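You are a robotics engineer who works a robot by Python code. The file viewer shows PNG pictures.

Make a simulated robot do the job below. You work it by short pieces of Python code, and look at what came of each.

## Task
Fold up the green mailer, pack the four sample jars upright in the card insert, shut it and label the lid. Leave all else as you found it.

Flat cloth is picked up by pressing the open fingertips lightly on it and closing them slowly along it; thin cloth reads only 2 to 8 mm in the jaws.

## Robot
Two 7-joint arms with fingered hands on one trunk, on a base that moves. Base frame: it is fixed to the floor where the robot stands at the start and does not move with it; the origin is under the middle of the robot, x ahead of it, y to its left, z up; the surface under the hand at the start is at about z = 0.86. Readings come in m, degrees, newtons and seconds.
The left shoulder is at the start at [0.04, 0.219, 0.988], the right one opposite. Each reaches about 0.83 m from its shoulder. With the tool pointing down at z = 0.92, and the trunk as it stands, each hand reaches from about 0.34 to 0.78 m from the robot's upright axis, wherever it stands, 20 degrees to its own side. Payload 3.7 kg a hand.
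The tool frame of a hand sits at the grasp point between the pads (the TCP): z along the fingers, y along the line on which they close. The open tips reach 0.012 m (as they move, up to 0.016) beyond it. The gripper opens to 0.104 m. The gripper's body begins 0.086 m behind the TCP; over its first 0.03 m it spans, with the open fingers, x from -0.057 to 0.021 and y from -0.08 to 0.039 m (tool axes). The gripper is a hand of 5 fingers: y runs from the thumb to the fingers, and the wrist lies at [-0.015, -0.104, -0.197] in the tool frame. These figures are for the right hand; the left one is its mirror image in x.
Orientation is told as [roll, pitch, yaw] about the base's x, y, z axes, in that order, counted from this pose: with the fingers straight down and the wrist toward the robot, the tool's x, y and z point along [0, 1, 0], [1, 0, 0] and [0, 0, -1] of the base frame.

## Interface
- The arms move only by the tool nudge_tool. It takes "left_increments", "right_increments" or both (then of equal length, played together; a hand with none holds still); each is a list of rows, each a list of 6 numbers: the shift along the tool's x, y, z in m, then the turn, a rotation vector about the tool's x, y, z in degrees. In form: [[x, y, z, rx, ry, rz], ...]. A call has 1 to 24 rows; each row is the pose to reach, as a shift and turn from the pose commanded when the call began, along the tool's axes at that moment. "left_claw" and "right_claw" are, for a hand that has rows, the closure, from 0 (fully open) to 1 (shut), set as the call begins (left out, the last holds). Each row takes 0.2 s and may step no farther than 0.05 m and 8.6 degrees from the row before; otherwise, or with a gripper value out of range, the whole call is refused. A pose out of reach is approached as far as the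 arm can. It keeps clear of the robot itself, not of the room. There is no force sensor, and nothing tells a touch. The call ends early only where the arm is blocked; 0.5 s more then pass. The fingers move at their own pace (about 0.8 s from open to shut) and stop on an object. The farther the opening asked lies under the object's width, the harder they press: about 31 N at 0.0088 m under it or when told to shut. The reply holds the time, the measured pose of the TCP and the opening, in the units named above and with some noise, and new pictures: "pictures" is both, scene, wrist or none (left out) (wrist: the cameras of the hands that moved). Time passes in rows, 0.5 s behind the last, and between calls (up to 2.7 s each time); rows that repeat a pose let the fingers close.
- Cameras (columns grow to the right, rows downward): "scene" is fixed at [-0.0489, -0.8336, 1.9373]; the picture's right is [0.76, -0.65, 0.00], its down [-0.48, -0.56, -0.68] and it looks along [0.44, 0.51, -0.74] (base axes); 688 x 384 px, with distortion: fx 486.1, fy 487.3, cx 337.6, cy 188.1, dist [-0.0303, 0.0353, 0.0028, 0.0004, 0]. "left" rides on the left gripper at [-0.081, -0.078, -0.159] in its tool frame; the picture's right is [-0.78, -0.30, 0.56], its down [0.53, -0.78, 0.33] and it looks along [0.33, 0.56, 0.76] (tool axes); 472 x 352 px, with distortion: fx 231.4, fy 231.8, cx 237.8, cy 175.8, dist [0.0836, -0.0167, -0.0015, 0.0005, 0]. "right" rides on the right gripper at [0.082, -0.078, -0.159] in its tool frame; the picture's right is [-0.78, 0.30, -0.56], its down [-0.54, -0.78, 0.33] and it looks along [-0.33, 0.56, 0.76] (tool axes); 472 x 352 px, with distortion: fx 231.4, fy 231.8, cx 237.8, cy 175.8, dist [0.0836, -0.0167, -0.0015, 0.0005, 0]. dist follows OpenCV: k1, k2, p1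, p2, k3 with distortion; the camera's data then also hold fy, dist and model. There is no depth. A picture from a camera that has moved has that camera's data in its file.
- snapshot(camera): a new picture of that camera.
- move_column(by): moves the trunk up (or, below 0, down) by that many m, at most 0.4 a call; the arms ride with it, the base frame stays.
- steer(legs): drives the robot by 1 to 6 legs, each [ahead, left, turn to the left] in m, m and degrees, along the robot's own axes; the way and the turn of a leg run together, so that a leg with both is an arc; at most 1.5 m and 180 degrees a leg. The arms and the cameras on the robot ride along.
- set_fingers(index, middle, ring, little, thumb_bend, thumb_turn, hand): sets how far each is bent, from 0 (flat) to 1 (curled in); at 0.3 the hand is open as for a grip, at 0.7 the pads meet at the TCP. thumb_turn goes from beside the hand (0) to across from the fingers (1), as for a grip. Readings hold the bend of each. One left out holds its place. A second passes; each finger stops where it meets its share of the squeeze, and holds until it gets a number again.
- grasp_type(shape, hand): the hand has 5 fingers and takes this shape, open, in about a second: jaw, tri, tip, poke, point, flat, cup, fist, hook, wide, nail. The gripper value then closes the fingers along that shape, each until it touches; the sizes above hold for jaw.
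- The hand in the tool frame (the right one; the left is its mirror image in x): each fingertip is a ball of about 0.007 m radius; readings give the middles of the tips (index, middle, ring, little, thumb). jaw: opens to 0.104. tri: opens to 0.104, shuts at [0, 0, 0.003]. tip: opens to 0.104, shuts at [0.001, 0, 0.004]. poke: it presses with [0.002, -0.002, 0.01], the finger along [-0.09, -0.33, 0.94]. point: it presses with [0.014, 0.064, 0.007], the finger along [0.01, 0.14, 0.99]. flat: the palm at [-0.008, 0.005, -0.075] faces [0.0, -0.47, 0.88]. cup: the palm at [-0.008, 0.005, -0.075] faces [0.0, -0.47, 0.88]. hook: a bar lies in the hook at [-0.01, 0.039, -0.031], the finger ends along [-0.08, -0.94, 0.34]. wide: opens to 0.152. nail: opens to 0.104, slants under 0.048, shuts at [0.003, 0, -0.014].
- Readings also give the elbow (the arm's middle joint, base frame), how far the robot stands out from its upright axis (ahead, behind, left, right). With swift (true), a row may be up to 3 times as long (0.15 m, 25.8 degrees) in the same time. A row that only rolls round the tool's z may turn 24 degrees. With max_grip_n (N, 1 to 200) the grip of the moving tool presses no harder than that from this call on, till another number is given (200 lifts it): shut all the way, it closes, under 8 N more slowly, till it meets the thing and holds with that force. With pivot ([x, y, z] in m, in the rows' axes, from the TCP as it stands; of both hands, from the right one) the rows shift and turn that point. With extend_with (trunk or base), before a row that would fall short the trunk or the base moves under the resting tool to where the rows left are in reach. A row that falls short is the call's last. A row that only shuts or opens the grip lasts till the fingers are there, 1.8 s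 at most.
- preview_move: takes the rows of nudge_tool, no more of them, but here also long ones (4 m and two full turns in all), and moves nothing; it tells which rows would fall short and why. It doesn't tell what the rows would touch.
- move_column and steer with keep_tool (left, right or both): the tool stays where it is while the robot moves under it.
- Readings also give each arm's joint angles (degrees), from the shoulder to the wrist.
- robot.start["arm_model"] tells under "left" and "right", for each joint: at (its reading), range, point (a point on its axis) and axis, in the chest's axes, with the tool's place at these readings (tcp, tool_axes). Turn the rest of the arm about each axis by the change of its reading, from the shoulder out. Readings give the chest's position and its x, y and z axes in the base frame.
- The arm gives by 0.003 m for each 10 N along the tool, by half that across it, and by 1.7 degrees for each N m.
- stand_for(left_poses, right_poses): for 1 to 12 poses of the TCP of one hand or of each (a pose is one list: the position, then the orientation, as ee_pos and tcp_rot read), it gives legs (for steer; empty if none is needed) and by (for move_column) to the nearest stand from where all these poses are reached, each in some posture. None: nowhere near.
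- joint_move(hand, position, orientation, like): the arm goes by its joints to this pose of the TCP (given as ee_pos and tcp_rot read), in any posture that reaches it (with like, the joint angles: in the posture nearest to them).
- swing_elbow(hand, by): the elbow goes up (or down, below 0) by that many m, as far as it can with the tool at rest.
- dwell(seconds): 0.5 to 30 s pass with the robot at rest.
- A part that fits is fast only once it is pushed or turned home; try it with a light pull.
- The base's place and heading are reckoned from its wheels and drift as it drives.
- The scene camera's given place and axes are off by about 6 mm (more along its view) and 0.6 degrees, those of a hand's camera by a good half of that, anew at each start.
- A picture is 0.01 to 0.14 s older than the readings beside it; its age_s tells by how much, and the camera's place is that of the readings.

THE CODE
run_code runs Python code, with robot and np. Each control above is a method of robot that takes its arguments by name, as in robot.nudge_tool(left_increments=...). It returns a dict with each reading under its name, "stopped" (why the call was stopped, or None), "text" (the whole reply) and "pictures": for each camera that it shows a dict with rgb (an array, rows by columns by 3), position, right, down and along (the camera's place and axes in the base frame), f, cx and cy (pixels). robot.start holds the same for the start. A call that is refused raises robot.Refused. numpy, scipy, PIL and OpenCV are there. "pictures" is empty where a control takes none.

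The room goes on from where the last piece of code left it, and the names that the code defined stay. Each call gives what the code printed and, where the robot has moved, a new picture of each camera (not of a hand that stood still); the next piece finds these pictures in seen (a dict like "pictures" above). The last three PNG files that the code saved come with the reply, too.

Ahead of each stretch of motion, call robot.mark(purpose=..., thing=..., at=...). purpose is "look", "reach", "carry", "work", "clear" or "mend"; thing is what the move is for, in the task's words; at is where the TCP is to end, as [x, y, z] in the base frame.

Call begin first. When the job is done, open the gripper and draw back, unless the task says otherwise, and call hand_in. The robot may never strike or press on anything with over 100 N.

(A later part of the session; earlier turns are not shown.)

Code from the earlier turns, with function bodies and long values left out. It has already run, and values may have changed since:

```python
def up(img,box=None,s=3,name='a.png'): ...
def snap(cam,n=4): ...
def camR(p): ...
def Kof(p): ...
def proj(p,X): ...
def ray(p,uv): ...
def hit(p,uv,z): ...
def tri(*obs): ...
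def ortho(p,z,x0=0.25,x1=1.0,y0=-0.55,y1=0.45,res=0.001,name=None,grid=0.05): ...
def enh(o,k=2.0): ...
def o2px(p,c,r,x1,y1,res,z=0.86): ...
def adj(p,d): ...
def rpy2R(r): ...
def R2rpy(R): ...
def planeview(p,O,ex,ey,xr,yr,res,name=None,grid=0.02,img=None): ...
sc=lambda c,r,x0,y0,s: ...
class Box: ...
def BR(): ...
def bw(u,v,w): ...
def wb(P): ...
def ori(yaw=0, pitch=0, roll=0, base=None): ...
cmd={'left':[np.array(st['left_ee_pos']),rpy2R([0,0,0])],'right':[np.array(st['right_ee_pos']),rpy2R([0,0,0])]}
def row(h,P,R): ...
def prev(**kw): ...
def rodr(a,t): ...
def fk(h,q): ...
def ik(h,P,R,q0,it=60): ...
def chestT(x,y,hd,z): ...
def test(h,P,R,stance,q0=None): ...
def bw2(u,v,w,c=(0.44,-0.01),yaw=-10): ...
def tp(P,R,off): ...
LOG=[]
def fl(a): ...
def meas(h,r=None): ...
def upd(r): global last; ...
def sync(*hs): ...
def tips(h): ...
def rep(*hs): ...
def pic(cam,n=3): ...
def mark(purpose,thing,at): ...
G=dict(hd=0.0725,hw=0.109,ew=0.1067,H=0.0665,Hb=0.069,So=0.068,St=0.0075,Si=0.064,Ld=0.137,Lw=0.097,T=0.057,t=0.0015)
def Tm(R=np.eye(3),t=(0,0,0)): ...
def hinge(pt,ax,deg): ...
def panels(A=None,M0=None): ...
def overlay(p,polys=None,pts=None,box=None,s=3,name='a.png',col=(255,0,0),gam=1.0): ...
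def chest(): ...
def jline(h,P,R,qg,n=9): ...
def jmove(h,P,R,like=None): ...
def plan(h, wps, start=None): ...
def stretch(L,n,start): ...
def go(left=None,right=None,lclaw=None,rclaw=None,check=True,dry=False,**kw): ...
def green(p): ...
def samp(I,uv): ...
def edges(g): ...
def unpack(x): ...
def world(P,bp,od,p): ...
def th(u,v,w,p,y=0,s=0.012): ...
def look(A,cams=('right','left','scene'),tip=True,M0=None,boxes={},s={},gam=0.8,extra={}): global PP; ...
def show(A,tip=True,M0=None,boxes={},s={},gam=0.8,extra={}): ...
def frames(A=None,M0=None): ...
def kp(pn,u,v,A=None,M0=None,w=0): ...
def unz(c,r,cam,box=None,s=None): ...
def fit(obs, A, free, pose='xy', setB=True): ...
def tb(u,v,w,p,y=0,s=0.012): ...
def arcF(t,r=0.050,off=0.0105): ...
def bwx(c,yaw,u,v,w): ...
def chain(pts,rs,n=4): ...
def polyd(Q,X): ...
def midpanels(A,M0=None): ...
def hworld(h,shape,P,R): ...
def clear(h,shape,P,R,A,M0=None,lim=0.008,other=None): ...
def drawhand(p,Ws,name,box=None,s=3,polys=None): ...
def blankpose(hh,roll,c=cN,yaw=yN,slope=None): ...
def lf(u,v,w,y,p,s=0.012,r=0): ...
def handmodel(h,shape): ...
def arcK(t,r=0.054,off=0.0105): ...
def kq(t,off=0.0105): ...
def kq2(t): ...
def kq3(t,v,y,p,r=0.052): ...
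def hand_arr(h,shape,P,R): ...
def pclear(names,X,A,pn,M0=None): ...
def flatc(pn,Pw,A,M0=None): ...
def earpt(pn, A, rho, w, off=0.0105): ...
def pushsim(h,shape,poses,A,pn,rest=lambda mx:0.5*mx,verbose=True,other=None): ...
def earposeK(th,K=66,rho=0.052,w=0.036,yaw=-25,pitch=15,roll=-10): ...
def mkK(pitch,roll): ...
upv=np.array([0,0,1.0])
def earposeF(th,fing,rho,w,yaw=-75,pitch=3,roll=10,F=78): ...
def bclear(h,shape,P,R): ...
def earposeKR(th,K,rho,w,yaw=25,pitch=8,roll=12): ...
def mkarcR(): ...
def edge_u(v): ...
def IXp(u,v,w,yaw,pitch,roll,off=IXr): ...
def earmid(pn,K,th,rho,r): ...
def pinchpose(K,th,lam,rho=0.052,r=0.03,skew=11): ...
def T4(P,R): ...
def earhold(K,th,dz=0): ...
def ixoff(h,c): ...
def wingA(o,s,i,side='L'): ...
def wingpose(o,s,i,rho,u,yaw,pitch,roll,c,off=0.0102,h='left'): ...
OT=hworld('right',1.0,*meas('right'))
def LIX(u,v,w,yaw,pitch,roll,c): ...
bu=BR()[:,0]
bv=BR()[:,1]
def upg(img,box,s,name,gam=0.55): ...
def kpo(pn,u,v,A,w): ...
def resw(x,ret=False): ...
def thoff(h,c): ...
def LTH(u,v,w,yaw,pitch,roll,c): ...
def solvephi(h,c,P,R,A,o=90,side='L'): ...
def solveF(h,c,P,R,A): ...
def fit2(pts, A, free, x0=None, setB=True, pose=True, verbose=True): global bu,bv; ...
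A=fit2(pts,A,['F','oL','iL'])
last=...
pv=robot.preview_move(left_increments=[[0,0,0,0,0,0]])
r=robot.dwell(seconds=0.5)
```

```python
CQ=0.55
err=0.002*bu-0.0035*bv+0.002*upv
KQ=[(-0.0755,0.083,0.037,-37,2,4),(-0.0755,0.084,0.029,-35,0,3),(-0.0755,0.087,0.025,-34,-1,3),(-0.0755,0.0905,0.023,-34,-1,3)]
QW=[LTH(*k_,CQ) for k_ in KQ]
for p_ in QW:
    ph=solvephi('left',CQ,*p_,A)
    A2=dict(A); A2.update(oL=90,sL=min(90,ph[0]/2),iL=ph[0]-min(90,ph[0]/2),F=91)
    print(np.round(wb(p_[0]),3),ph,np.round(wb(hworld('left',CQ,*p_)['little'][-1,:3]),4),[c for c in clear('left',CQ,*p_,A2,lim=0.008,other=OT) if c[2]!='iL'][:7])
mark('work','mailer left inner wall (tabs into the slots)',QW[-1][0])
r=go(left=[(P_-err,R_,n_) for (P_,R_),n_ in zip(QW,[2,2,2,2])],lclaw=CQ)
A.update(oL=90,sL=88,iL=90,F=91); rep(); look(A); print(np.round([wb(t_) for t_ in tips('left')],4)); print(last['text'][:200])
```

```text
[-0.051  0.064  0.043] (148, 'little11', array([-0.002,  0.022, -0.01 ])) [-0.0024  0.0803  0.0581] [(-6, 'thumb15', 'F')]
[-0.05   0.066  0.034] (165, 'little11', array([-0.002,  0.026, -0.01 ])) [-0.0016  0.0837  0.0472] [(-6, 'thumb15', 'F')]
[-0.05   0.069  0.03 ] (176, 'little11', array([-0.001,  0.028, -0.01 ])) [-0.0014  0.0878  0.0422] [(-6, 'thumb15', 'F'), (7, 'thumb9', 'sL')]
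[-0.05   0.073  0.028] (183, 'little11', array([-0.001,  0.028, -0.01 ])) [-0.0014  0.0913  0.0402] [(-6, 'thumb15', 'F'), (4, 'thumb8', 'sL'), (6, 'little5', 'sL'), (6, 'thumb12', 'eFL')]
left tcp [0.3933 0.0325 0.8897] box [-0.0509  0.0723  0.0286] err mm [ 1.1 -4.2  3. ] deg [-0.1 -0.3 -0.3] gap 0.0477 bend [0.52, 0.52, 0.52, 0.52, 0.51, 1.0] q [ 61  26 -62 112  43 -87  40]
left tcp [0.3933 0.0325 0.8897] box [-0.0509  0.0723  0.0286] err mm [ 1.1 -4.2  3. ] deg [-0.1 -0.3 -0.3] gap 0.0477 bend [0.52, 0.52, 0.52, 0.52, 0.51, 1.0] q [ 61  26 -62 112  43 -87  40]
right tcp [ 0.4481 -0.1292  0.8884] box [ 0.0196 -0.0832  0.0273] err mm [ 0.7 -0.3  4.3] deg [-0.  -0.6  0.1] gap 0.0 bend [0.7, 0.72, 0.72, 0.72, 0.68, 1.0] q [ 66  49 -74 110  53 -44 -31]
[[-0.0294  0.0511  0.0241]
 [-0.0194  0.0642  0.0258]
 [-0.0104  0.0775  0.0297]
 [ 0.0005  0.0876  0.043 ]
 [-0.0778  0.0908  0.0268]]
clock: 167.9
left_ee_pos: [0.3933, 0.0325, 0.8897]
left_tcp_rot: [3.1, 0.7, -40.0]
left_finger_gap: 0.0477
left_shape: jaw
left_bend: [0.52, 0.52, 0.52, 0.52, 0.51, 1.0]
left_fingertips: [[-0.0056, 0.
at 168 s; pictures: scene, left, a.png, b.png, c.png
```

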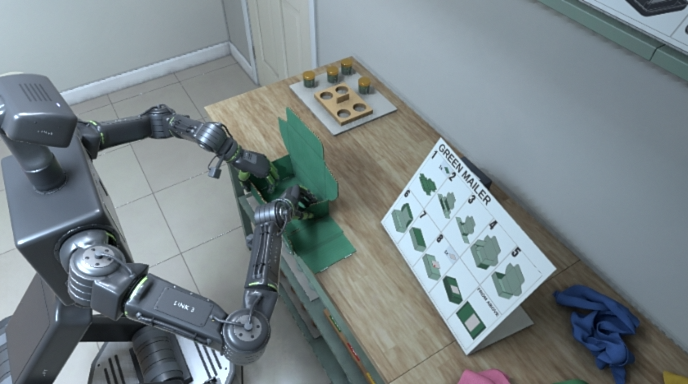

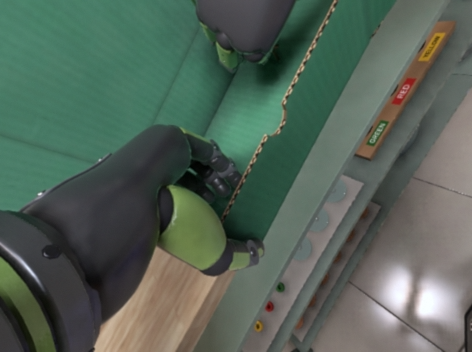

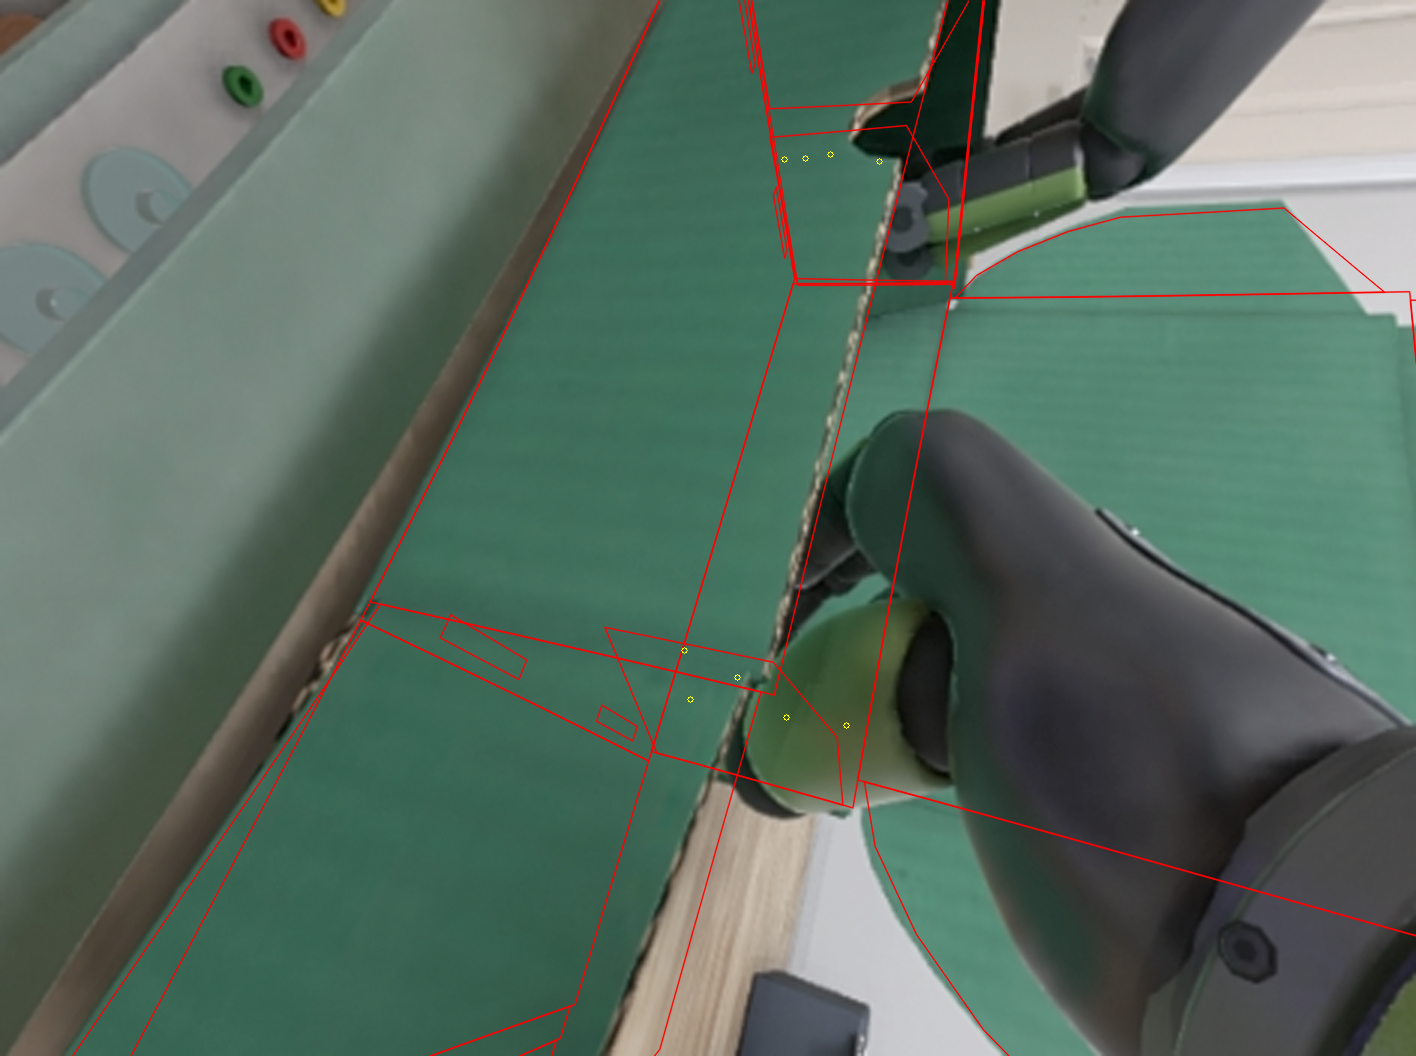

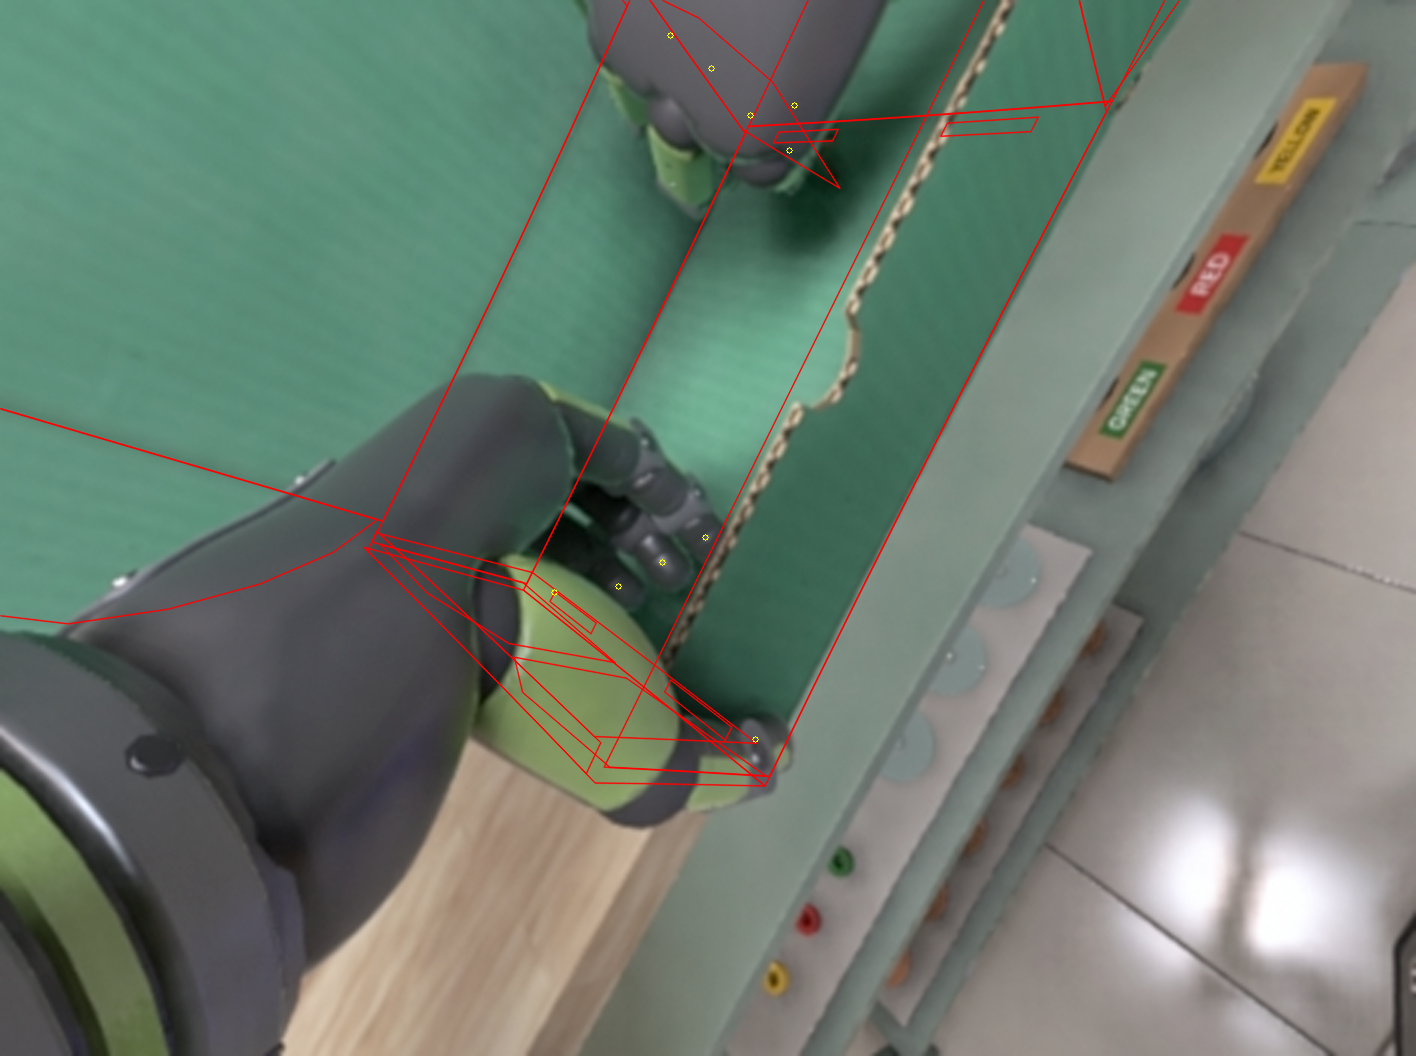

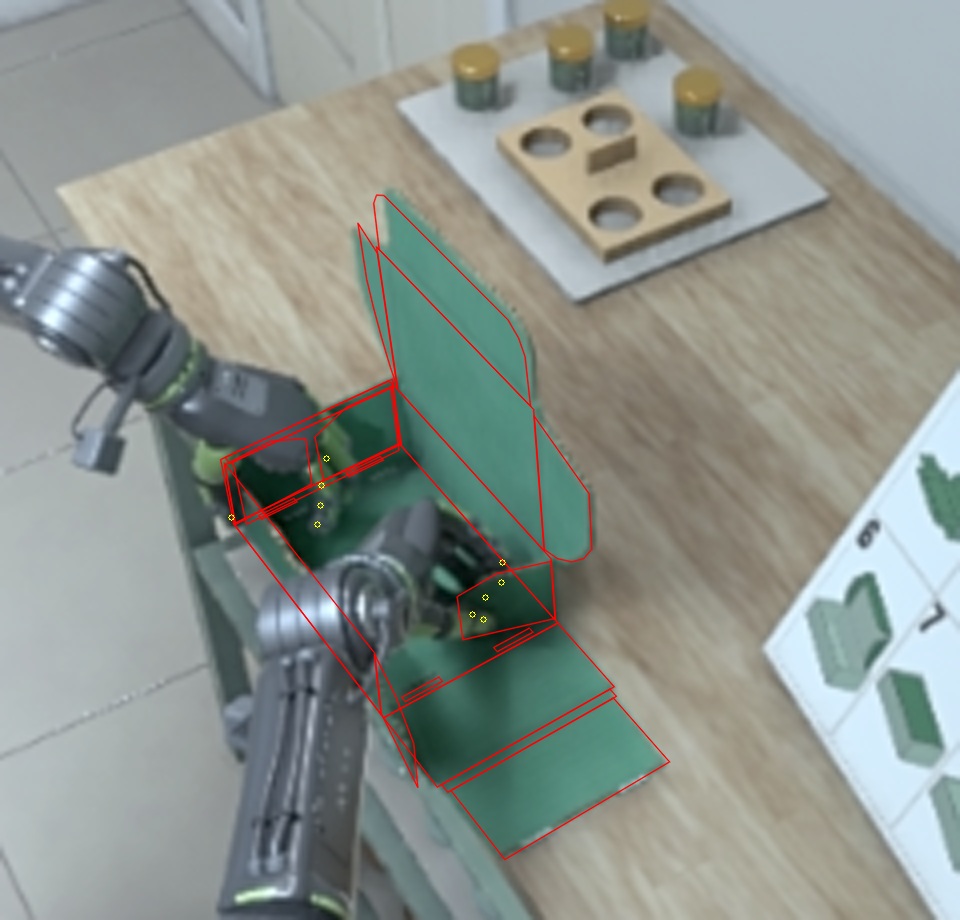

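```python
print(A)
rep()
```

```text
{'F': 91, 'K': 92, 'eFL': np.float64(86.31417073168576), 'eFR': np.float64(-9.776132629846899), 'eKL': np.float64(87.54833366809406), 'eKR': 110, 'oL': 90, 'sL': 88, 'iL': 90, 'oR': 0, 'sR': 0, 'iR': 0, 'lid': 0, 'fL': -15, 'fR': 0, 'tuck': 0}
left tcp [0.3933 0.0325 0.8897] box [-0.0509  0.0723  0.0286] err mm [ 1.1 -4.2  3. ] deg [-0.1 -0.3 -0.3] gap 0.0477 bend [0.52, 0.52, 0.52, 0.52, 0.51, 1.0] q [ 61  26 -62 112  43 -87  40]
right tcp [ 0.4481 -0.1292  0.8884] box [ 0.0196 -0.0832  0.0273] err mm [ 0.7 -0.3  4.3] deg [-0.  -0.6  0.1] gap 0.0 bend [0.7, 0.72, 0.72, 0.72, 0.68, 1.0] q [ 66  49 -74 110  53 -44 -31]
at 168 s; pictures: none, as the robot has not moved
```

```python
look(A)
upg(PP['scene']['rgb'],(215,120,335,230),8,'c.png',0.7)
print(G)
```

```text
{'hd': 0.0715, 'hw': 0.1077, 'ew': 0.1046, 'H': 0.0668, 'Hb': 0.068, 'So': 0.0685, 'St': 0.0075, 'Si': 0.0643, 'Ld': 0.1385, 'Lw': 0.0965, 'T': 0.06, 't': 0.0}
at 168 s; pictures: a.png, b.png, c.png
```

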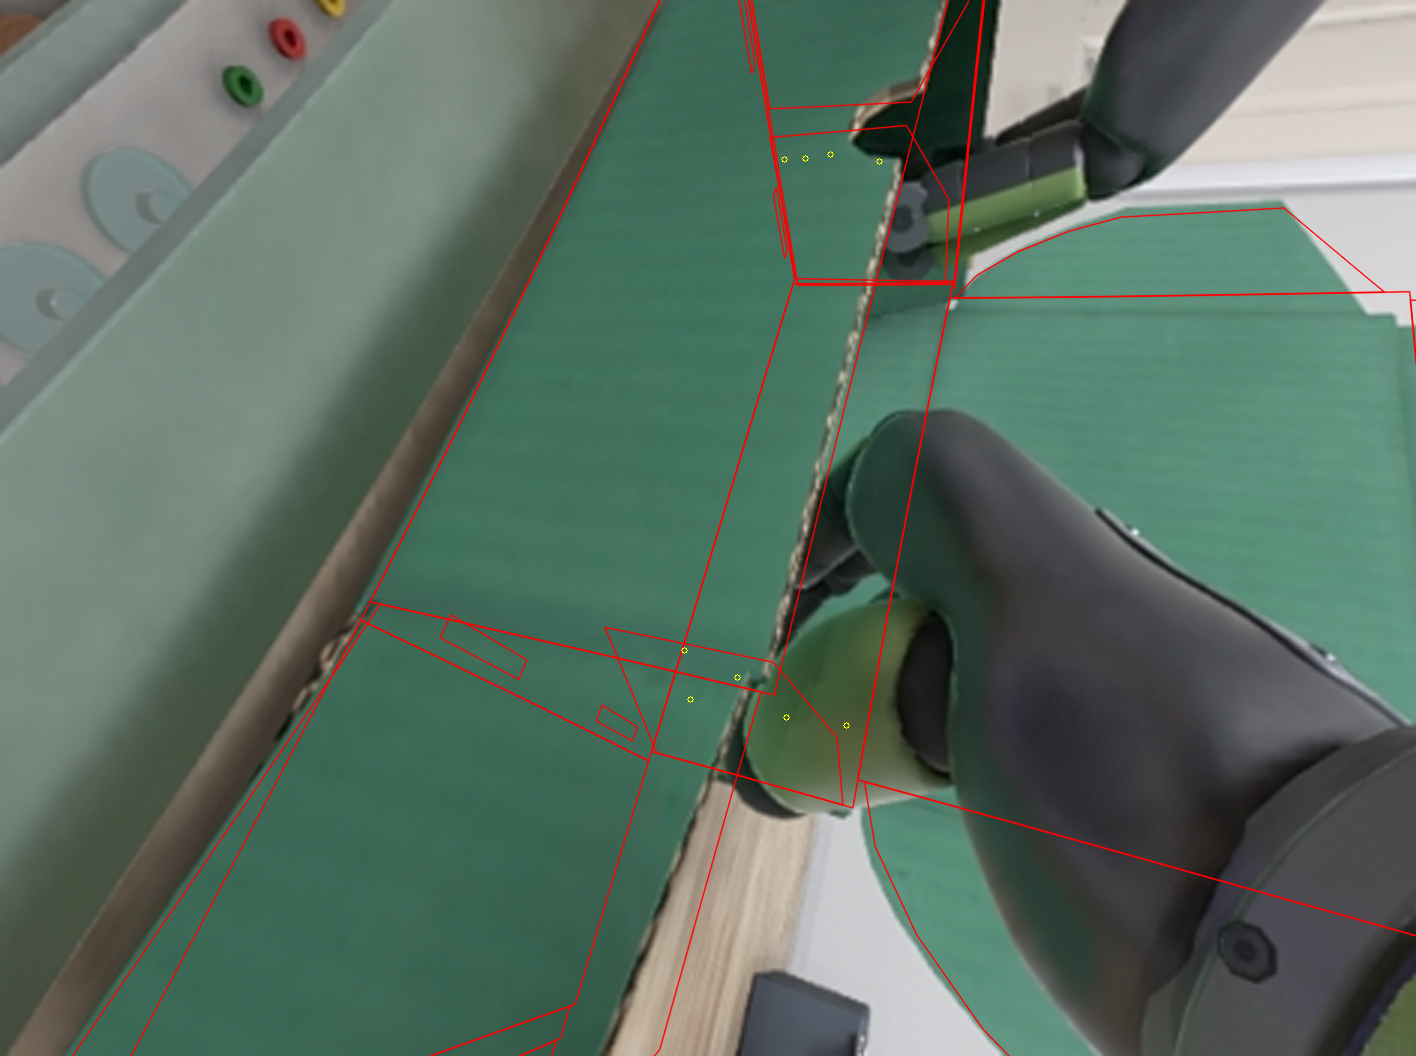

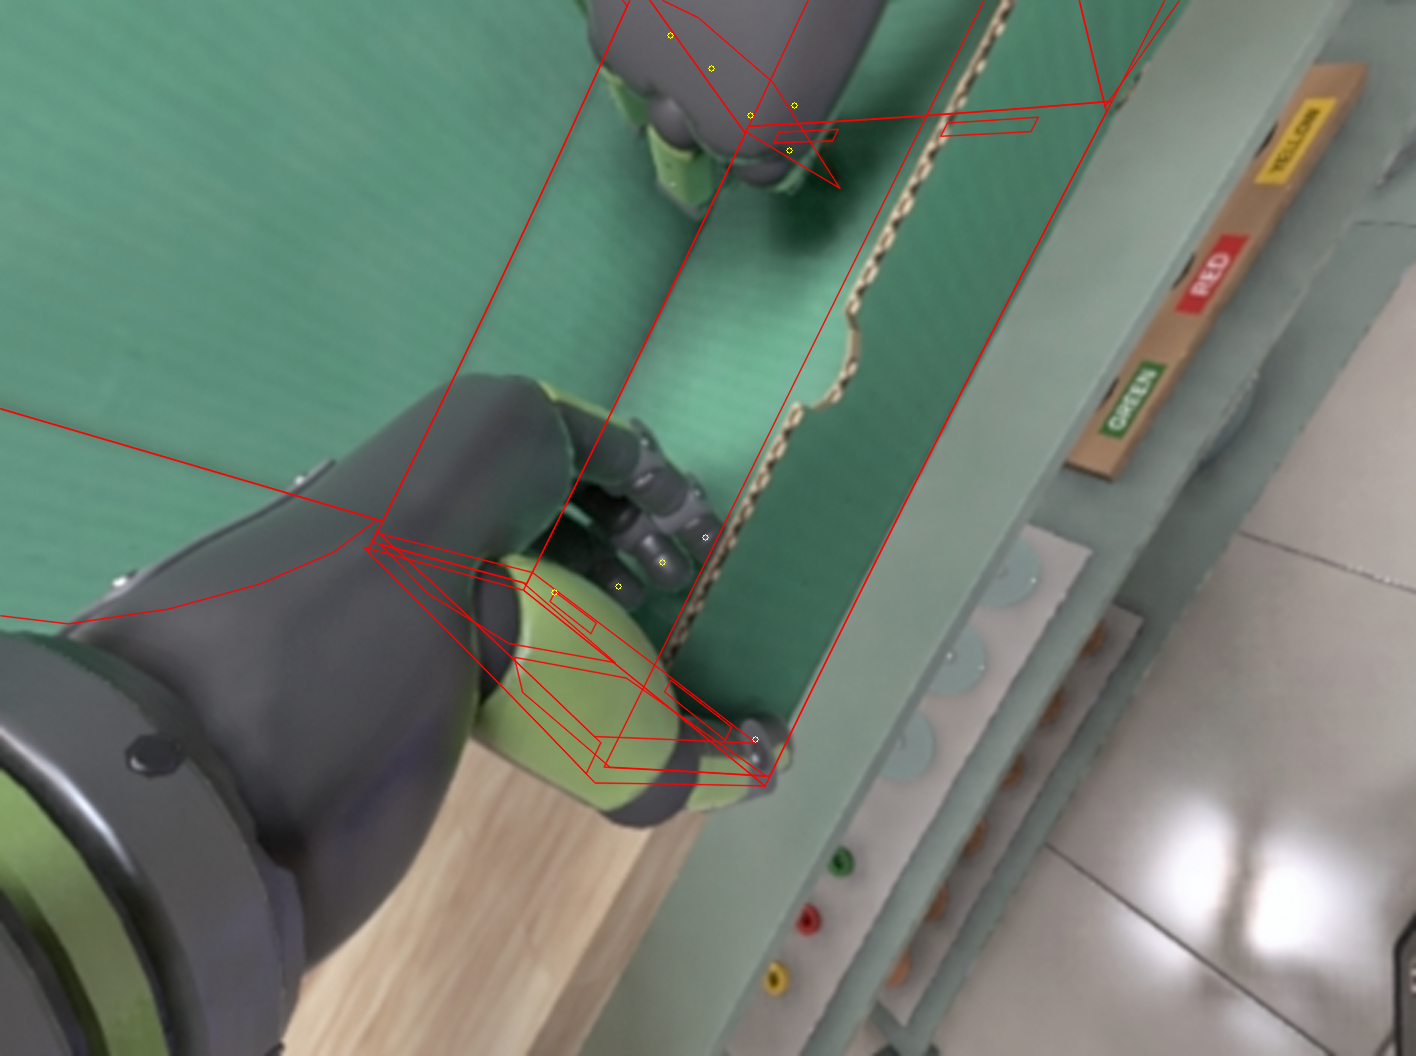

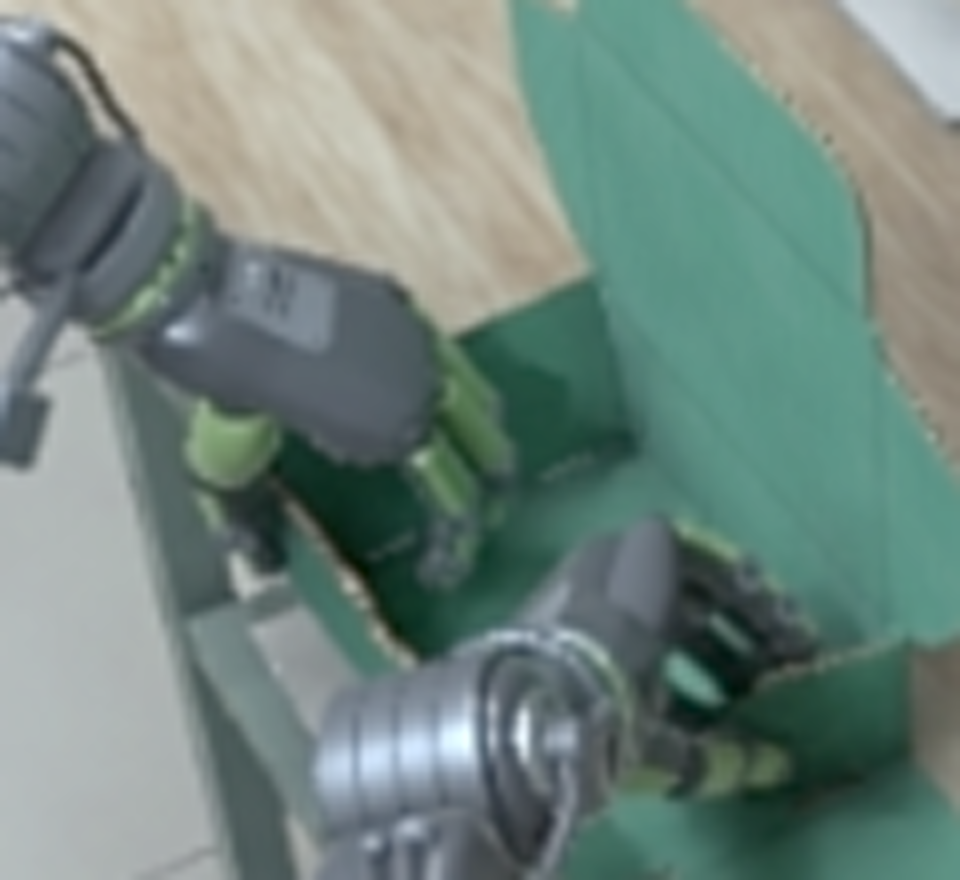

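```python
print(last['text'][:1500])
P,R=cmd['left']
print(np.round([wb(t) for t in tips('left')],4))
for d in [(0,0,0),(0.003,0.005,0),(0.003,0.005,-0.005),(0.003,0.005,-0.01)]:
    Pm=meas('left')[0]+BR()@np.array(d)
    print(d,clear('left',0.55,Pm,R,A,lim=0.01,other=hworld('right',1,*meas('right'))))
p=pic('scene',16)
upg(p['rgb'],(250,150,305,200),18,'a.png',0.55)
```

```text
clock: 167.9
left_ee_pos: [0.3933, 0.0325, 0.8897]
left_tcp_rot: [3.1, 0.7, -40.0]
left_finger_gap: 0.0477
left_shape: jaw
left_bend: [0.52, 0.52, 0.52, 0.52, 0.51, 1.0]
left_fingertips: [[-0.0056, 0.0298, 0.0038], [0.011, 0.0306, 0.003], [0.0272, 0.0305, 0.0], [0.0424, 0.0336, -0.0125], [0.0, -0.0326, 0.0022]]
left_joint angles: [61.4, 25.7, -61.9, 112.1, 43.1, -87.2, 40.4]
left_elbow: [0.2836, 0.3724, 0.9823]
right_ee_pos: [0.4481, -0.1292, 0.8884]
right_tcp_rot: [-43.5, 1.3, 72.1]
right_finger_gap: 0.0
right_shape: jaw
right_bend: [0.7, 0.72, 0.72, 0.72, 0.68, 1.0]
right_fingertips: [[0.0059, 0.0022, 0.0039], [-0.0109, 0.0019, 0.0008], [-0.0289, -0.0017, -0.0015], [-0.0421, 0.0011, -0.0116], [-0.0005, -0.0095, 0.0033]]
right_joint angles: [66.3, 48.9, -73.5, 109.7, 52.7, -43.6, -30.7]
right_elbow: [0.0893, -0.3907, 1.0318]
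left joints allow a turn about the tool's z of: [200.0, -150.0]
trunk travel left (down, up): [-0.355, 0.116]
robot x, y, heading: [-0.0767, 0.0902, -9.9]
stands out: [0.588, 0.372, 0.411, 0.518]
chest position: [-0.0766, 0.0902, 1.117]
chest axes: [[0.9847, -0.1741, -0.0009], [0.1741, 0.9847, 0.0009], [0.0007, -0.0011, 1.0]]
[[-0.0294  0.0511  0.0241]
 [-0.0194  0.0642  0.0258]
 [-0.0104  0.0775  0.0297]
 [ 0.0005  0.0876  0.043 ]
 [-0.0778  0.0908  0.0268]]
(0, 0, 0) [(-5, 'thumb15', 'F'), (-2, 'little11', 'iL'), (4, 'thumb15', 'iL'), (5, 'thumb9', 'sL'), (6, 'little5', 'sL'), (7, 'thumb12', 'eFL'), (10, 'little11', 'oL'), (10, 'ring11', 'iL'), (10, 'thumb12', 'oL')]
(0.003, 0.005, 0) [(-8, 'thumb15', 'F'), (-7, 'little11', 'iL'), (0, 'thumb15', 'iL'), (0, 'thumb8', 'sL'), (1, 'little5', 'sL'), (1, 'thumb12', 'eFL'), (4, 'thumb12', 'oL'), (5, 'little11', 'eKL'), (5, 'little11', 'oL'), (5, 'ring11', 'iL'), (7, 'little11', 'eFL')]
(0.003, 0.005, -0.005) [(-8, 'thumb15', 'F'), (-7, 'little11', 'iL'), (-1, 'thumb15', 'iL'), (-1, 'thumb7', 'sL'), (1, 'little3', 'sL'), (1, 'thumb12', 'eFL'), (4, 'ring11', 'iL'), (4, 'thumb12', 'oL'), (5, 'little11', 'eKL'), (5, 'little11', 'oL'), (7, 'little11', 'eFL'), (9, 'index11', 'base'), (10, 'middle11', 'base')]
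(0.003, 0.005, -0.01) [(-8, 'thumb7', 'F'), (-7, 'little11', 'iL'), (-2, 'thumb7', 'sL'), (-1, 'thumb7', 'iL'), (0, 'little3', 'sL'), (1, 'thumb12', 'eFL'), (4, 'index11', 'base'), (4, 'ring11', 'iL'), (4, 'thumb12', 'oL'), (5, 'little11', 'eKL'), (5, 'little11', 'oL'), (5, 'middle11', 'base'), (7, 'little11', 'eFL'), (7, 'thumb15', 'base'), (8, 'index11', 'table'), (8, 'middle11', 'table'), (9, 'ring11', 'base')]
at 168 s; pictures: a.png
```

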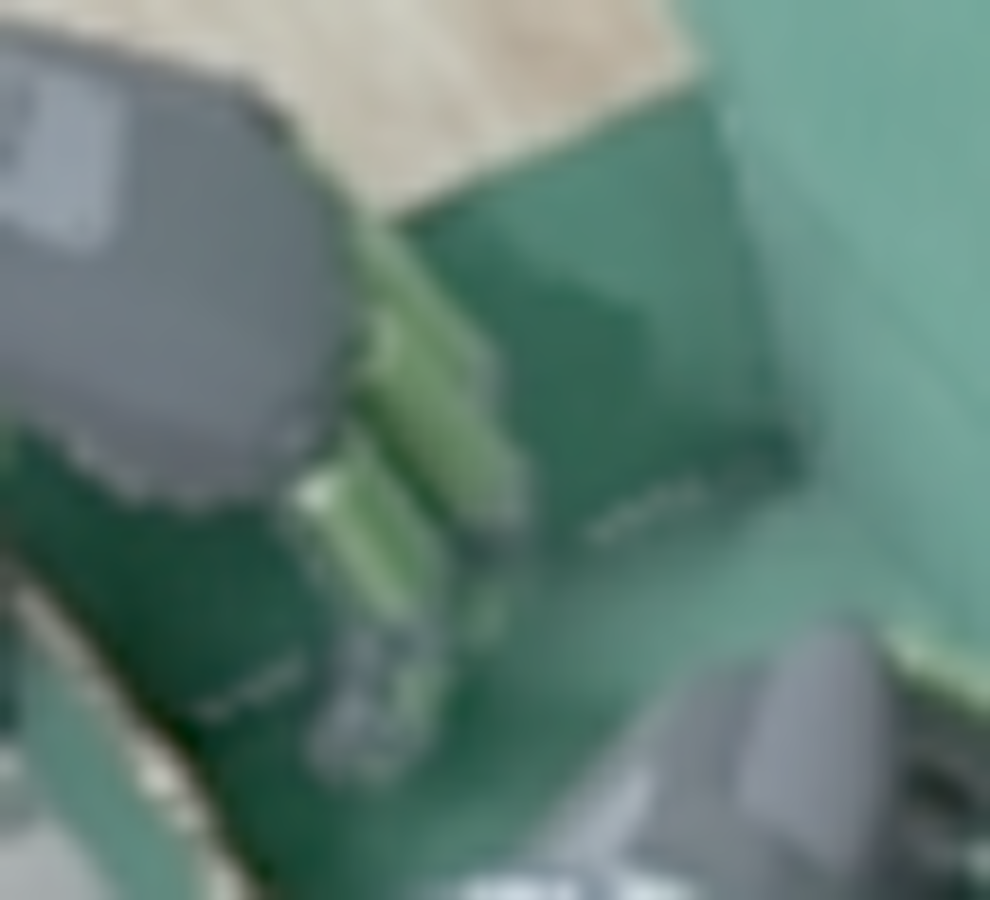

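```python
P,R=cmd['left']
P1=P+BR()@np.array([0.0035,0.004,-0.002])
mark('work','inner side wall of the mailer',P1)
go(left=[(P1,R,2)])
print([l for l in last['text'].split('\n') if not l.startswith(('left_','right_','chest','trunk','stands','robot'))])
print(np.round([wb(t) for t in tips('left')],4))
look(A)
p=pic('scene',16)
upg(p['rgb'],(250,150,305,200),18,'c.png',0.55)
```

```text
left tcp [0.3964 0.0358 0.8877] box [-0.0481  0.0759  0.0266] err mm [ 0.4 -4.6  3. ] deg [-0.  -0.2 -0.4] gap 0.0467 bend [0.52, 0.52, 0.52, 0.52, 0.54, 1.0] q [ 61  26 -62 112  43 -86  40]
['clock: 168.9', "left joints allow a turn about the tool's z of: [190.0, -150.0]"]
[[-0.0267  0.0546  0.0221]
 [-0.0166  0.0678  0.0238]
 [-0.0076  0.081   0.0276]
 [ 0.0027  0.0915  0.0415]
 [-0.0737  0.0936  0.0238]]
at 169 s; pictures: scene, left, a.png, b.png, c.png
```

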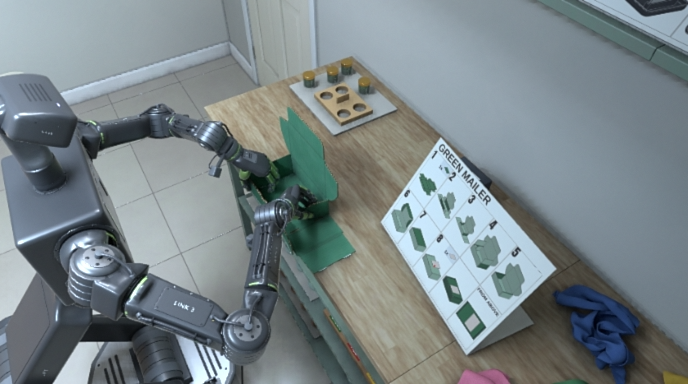

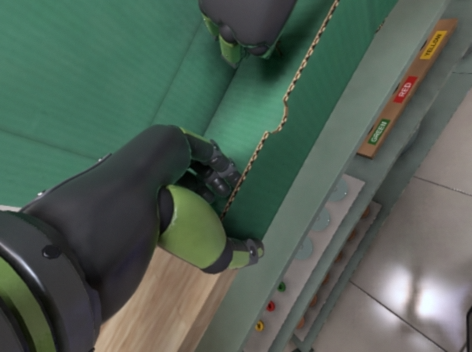

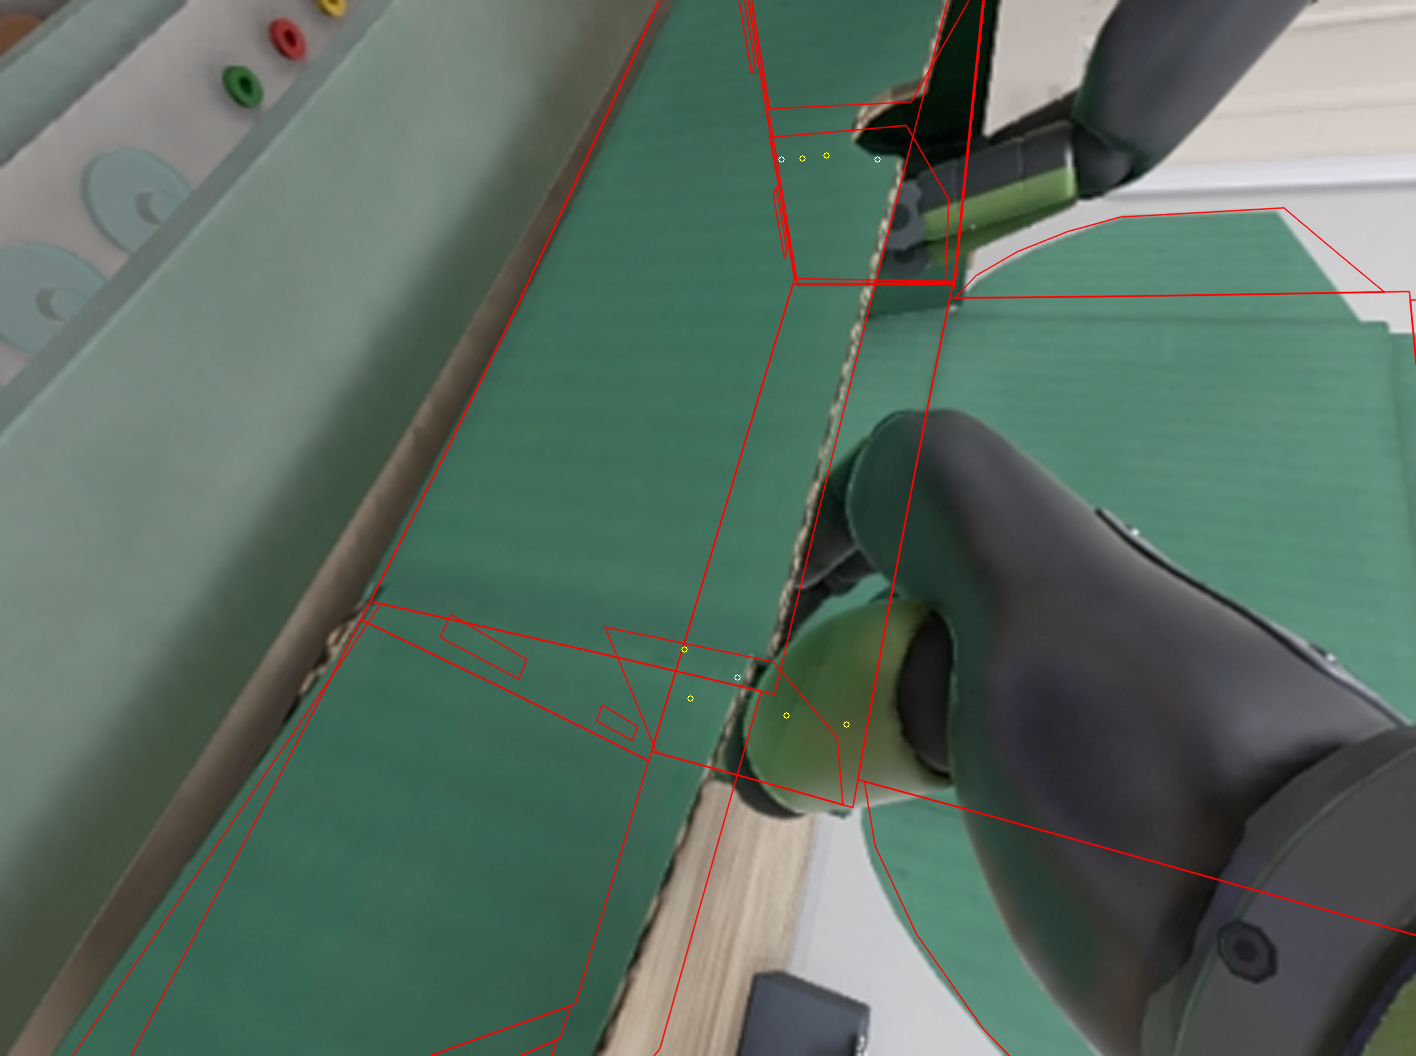

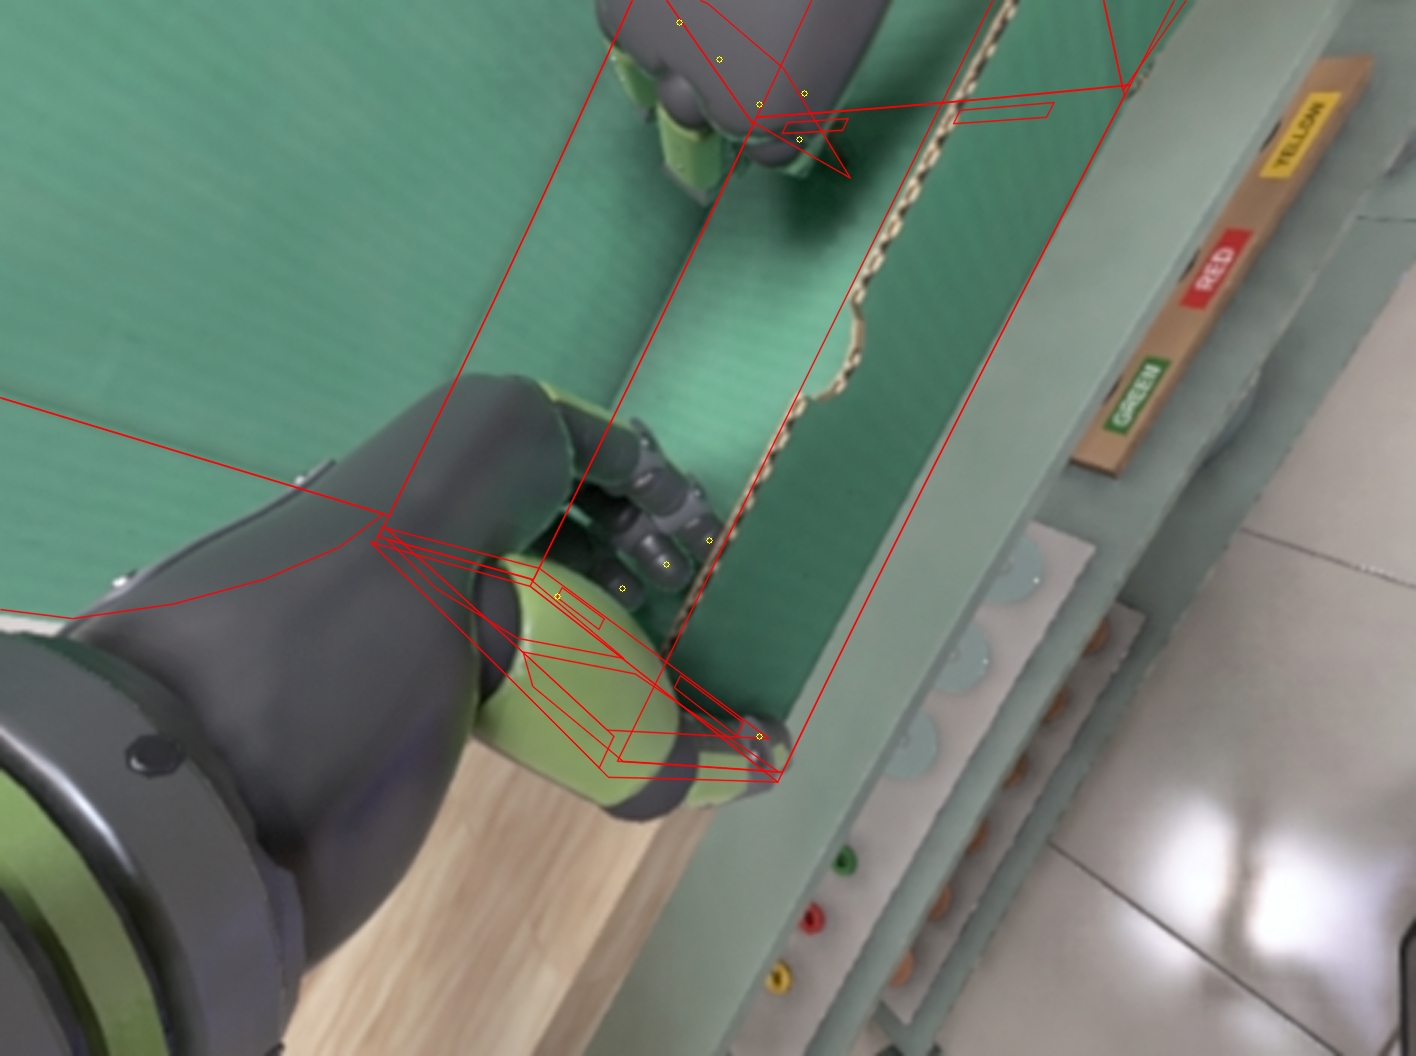

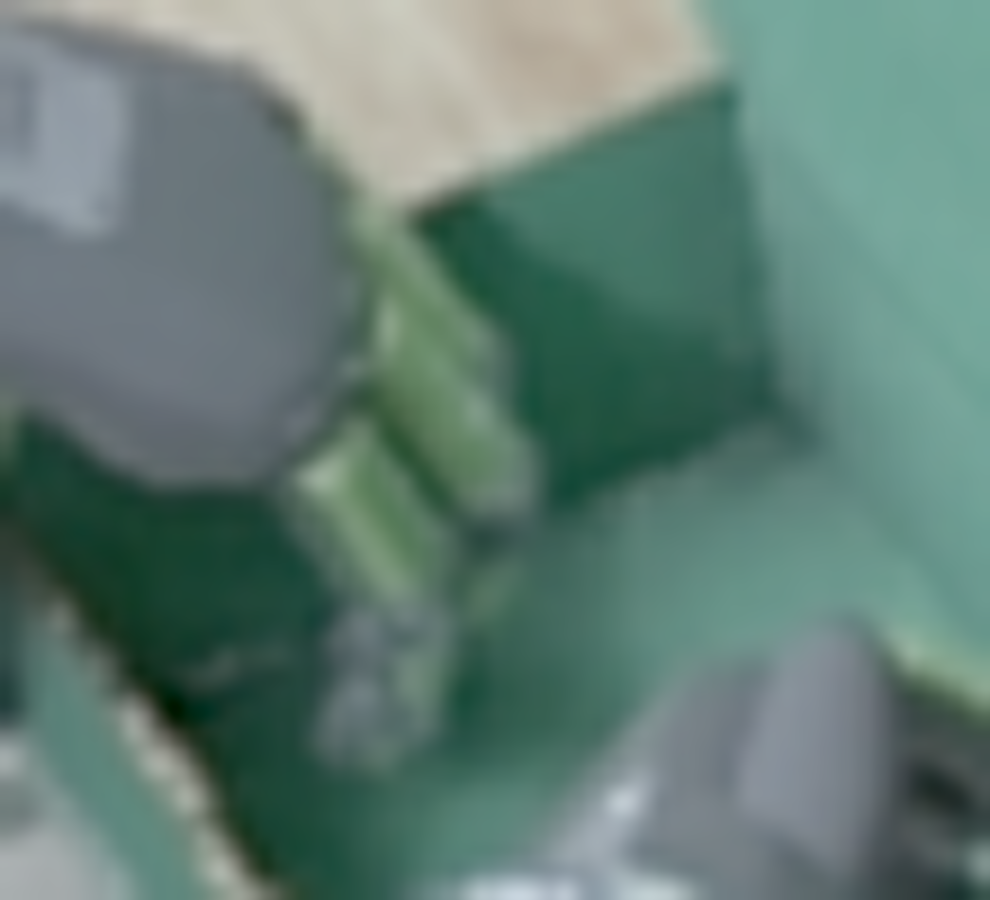

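```python
PP['scene']=p
sb=((250,150,305,200),18)
pts=[('left','F',-0.1383,-0.011,0,(857,315)),('left','F',-0.1383,0.011,0,(803,402)),
('right','F',-0.1383,0.011,0,(926,88)),('right','F',-0.1383,-0.011,0,(902,157)),
('left','F',-0.0715,-0.1046,-0.002,(1126,98)),('right','F',-0.0715,-0.1046,-0.002,(378,592)),
('right','lid',0.278,0.0965,0,(1358,320)),('right','K',0.1395,0.0965,0,(955,307)),
('scene','base',0.070,0.100,0,(770,410),sb),('scene','base',0.068,0.104,0.069,(735,85),sb)]
A2=fit2(pts,A,['F','K','lid'],setB=False)
print(list(last.keys()))
print(ixoff('left',0.42),thoff('left',0.42))
```

```text
d [4.6 1. ] -1.8 {'F': np.float64(85.6), 'K': np.float64(94.7), 'lid': np.float64(-7.4)} res [6.4 4.3 2.9 1.  4.2 5.  7.3 2.4 1.1 0.8] B [ 0.4368 -0.0445  0.8611] -5.66
['stopped', 'text', 'clock', 'left_ee_pos', 'left_tcp_rot', 'left_finger_gap', 'left_shape', 'left_bend', 'left_fingertips', 'left_joint angles', 'left_elbow', 'right_ee_pos', 'right_tcp_rot', 'right_finger_gap', 'right_shape', 'right_bend', 'right_fingertips', 'right_joint angles', 'right_elbow', "left joints allow a turn about the tool's z of", 'trunk travel left (down, up)', 'robot x, y, heading', 'stands out', 'chest position', 'chest axes', 'pictures']
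[-0.006    0.03674  0.00584] [ 0.      -0.03774  0.00484]
at 169 s; pictures: none, as the robot has not moved
```

```python
A=fit2(pts,A,['F','K','lid'],setB=True)
print(np.round([wb(t) for t in tips('left')],4)); rep()
def fing(h,c):
    S=handmodel(h,c); return np.array([S[k][-1,:3] for k in ('index','middle','ring','little','thumb')])
print(fing('left',0.55)); print(fing('left',0.8))
def wallpose(h,c,u,vf,w,yaw,pitch,roll):
    # TCP u,w given; v such that outermost fingertip centre is at |v|=vf
    R=ori(yaw,pitch,roll); sv=1 if h=='left' else -1
    o=(BR().T@R@fing(h,c)[:4].T).T
    return bw(u,sv*(vf-(sv*o[:,1]).max()),w),R
oth=hworld('right',1,*meas('right'))
W=[]
for (c,u,w,yaw,pitch,roll) in [(0.55,-0.062,0.029,-38,-1,3),(0.55,-0.066,0.030,-45,-1,3),(0.55,-0.067,0.031,-53,0,3),(0.55,-0.062,0.031,-61,0,3),(0.6,-0.048,0.031,-70,0,2),(0.7,-0.032,0.031,-80,0,1),(0.8,-0.016,0.031,-88,0,0)]:
    P,R=wallpose('left',c,u,0.090,w,yaw,pitch,roll); W.append((P,R))
    print(yaw,np.round(wb(P),3),'thumb',np.round(wb(P+R@fing('left',c)[4]),3),clear('left',c,P,R,A,lim=0.007,other=oth))
print(prev(left=W))
```

```text
d [4.6 1. ] -1.8 {'F': np.float64(85.6), 'K': np.float64(94.7), 'lid': np.float64(-7.4)} res [6.4 4.3 2.9 1.  4.2 5.  7.3 2.4 1.1 0.8] B [ 0.4414 -0.0434  0.8611] -7.46
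[[-0.0328  0.0521  0.0221]
 [-0.0232  0.0656  0.0238]
 [-0.0146  0.0791  0.0276]
 [-0.0046  0.0899  0.0415]
 [-0.0811  0.0896  0.0238]]
left tcp [0.3964 0.0358 0.8877] box [-0.0549  0.0727  0.0266] err mm [ 0.5 -4.6  3. ] deg [-0.  -0.2 -0.4] gap 0.0467 bend [0.52, 0.52, 0.52, 0.52, 0.54, 1.0] q [ 61  26 -62 112  43 -86  40]
right tcp [ 0.4481 -0.1292  0.8884] box [ 0.0177 -0.0842  0.0273] err mm [ 0.7 -0.3  4.3] deg [ 0.  -0.4  0.1] gap 0.0 bend [0.7, 0.72, 0.72, 0.72, 0.68, 1.0] q [ 66  49 -74 110  53 -44 -31]
[[-0.006    0.02985  0.0061 ]
 [ 0.011    0.02985  0.0066 ]
 [ 0.028    0.02985  0.0031 ]
 [ 0.043    0.02985 -0.0109 ]
 [-0.      -0.03085  0.0051 ]]
[[-0.006   0.0166  0.0066]
 [ 0.011   0.0166  0.0071]
 [ 0.028   0.0166  0.0036]
 [ 0.043   0.0166 -0.0104]
 [-0.     -0.0176  0.0056]]
-38 [-0.062  0.075  0.029] thumb [-0.086  0.094  0.024] [(-1, 'little11', 'iL'), (0, 'thumb9', 'F'), (7, 'thumb9', 'eFL')]
-45 [-0.066  0.081  0.03 ] thumb [-0.088  0.103  0.025] [(-1, 'little11', 'iL'), (2, 'thumb9', 'F'), (4, 'thumb9', 'eFL')]
-53 [-0.067  0.088  0.031] thumb [-0.085  0.113  0.026] [(-1, 'little11', 'iL'), (4, 'thumb9', 'F'), (4, 'thumb9', 'eFL'), (6, 'thumb15', 'oL')]
-61 [-0.062  0.096  0.031] thumb [-0.077  0.123  0.026] [(-1, 'little11', 'iL'), (6, 'ring11', 'iL'), (6, 'thumb15', 'oL')]
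-70 [-0.048  0.101  0.031] thumb [-0.057  0.128  0.026] [(-1, 'little11', 'iL'), (4, 'ring11', 'iL')]
-80 [-0.032  0.104  0.031] thumb [-0.036  0.127  0.026] [(-1, 'little11', 'iL'), (1, 'ring11', 'iL'), (4, 'middle11', 'iL'), (7, 'index11', 'iL')]
-88 [-0.016  0.105  0.031] thumb [-0.017  0.123  0.025] [(-1, 'little11', 'iL'), (-1, 'ring11', 'iL'), (0, 'index11', 'iL'), (0, 'middle11', 'iL'), (4, 'thumb15', 'eFL'), (5, 'thumb15', 'oL')]
every row is in reach
left fingertips at the last pose, as now bent (base frame): [[0.431, 0.032, 0.89], [0.448, 0.029, 0.89], [0.464, 0.028, 0.894], [0.48, 0.024, 0.907], [0.443, 0.092, 0.891]]
at 169 s; pictures: scene
```

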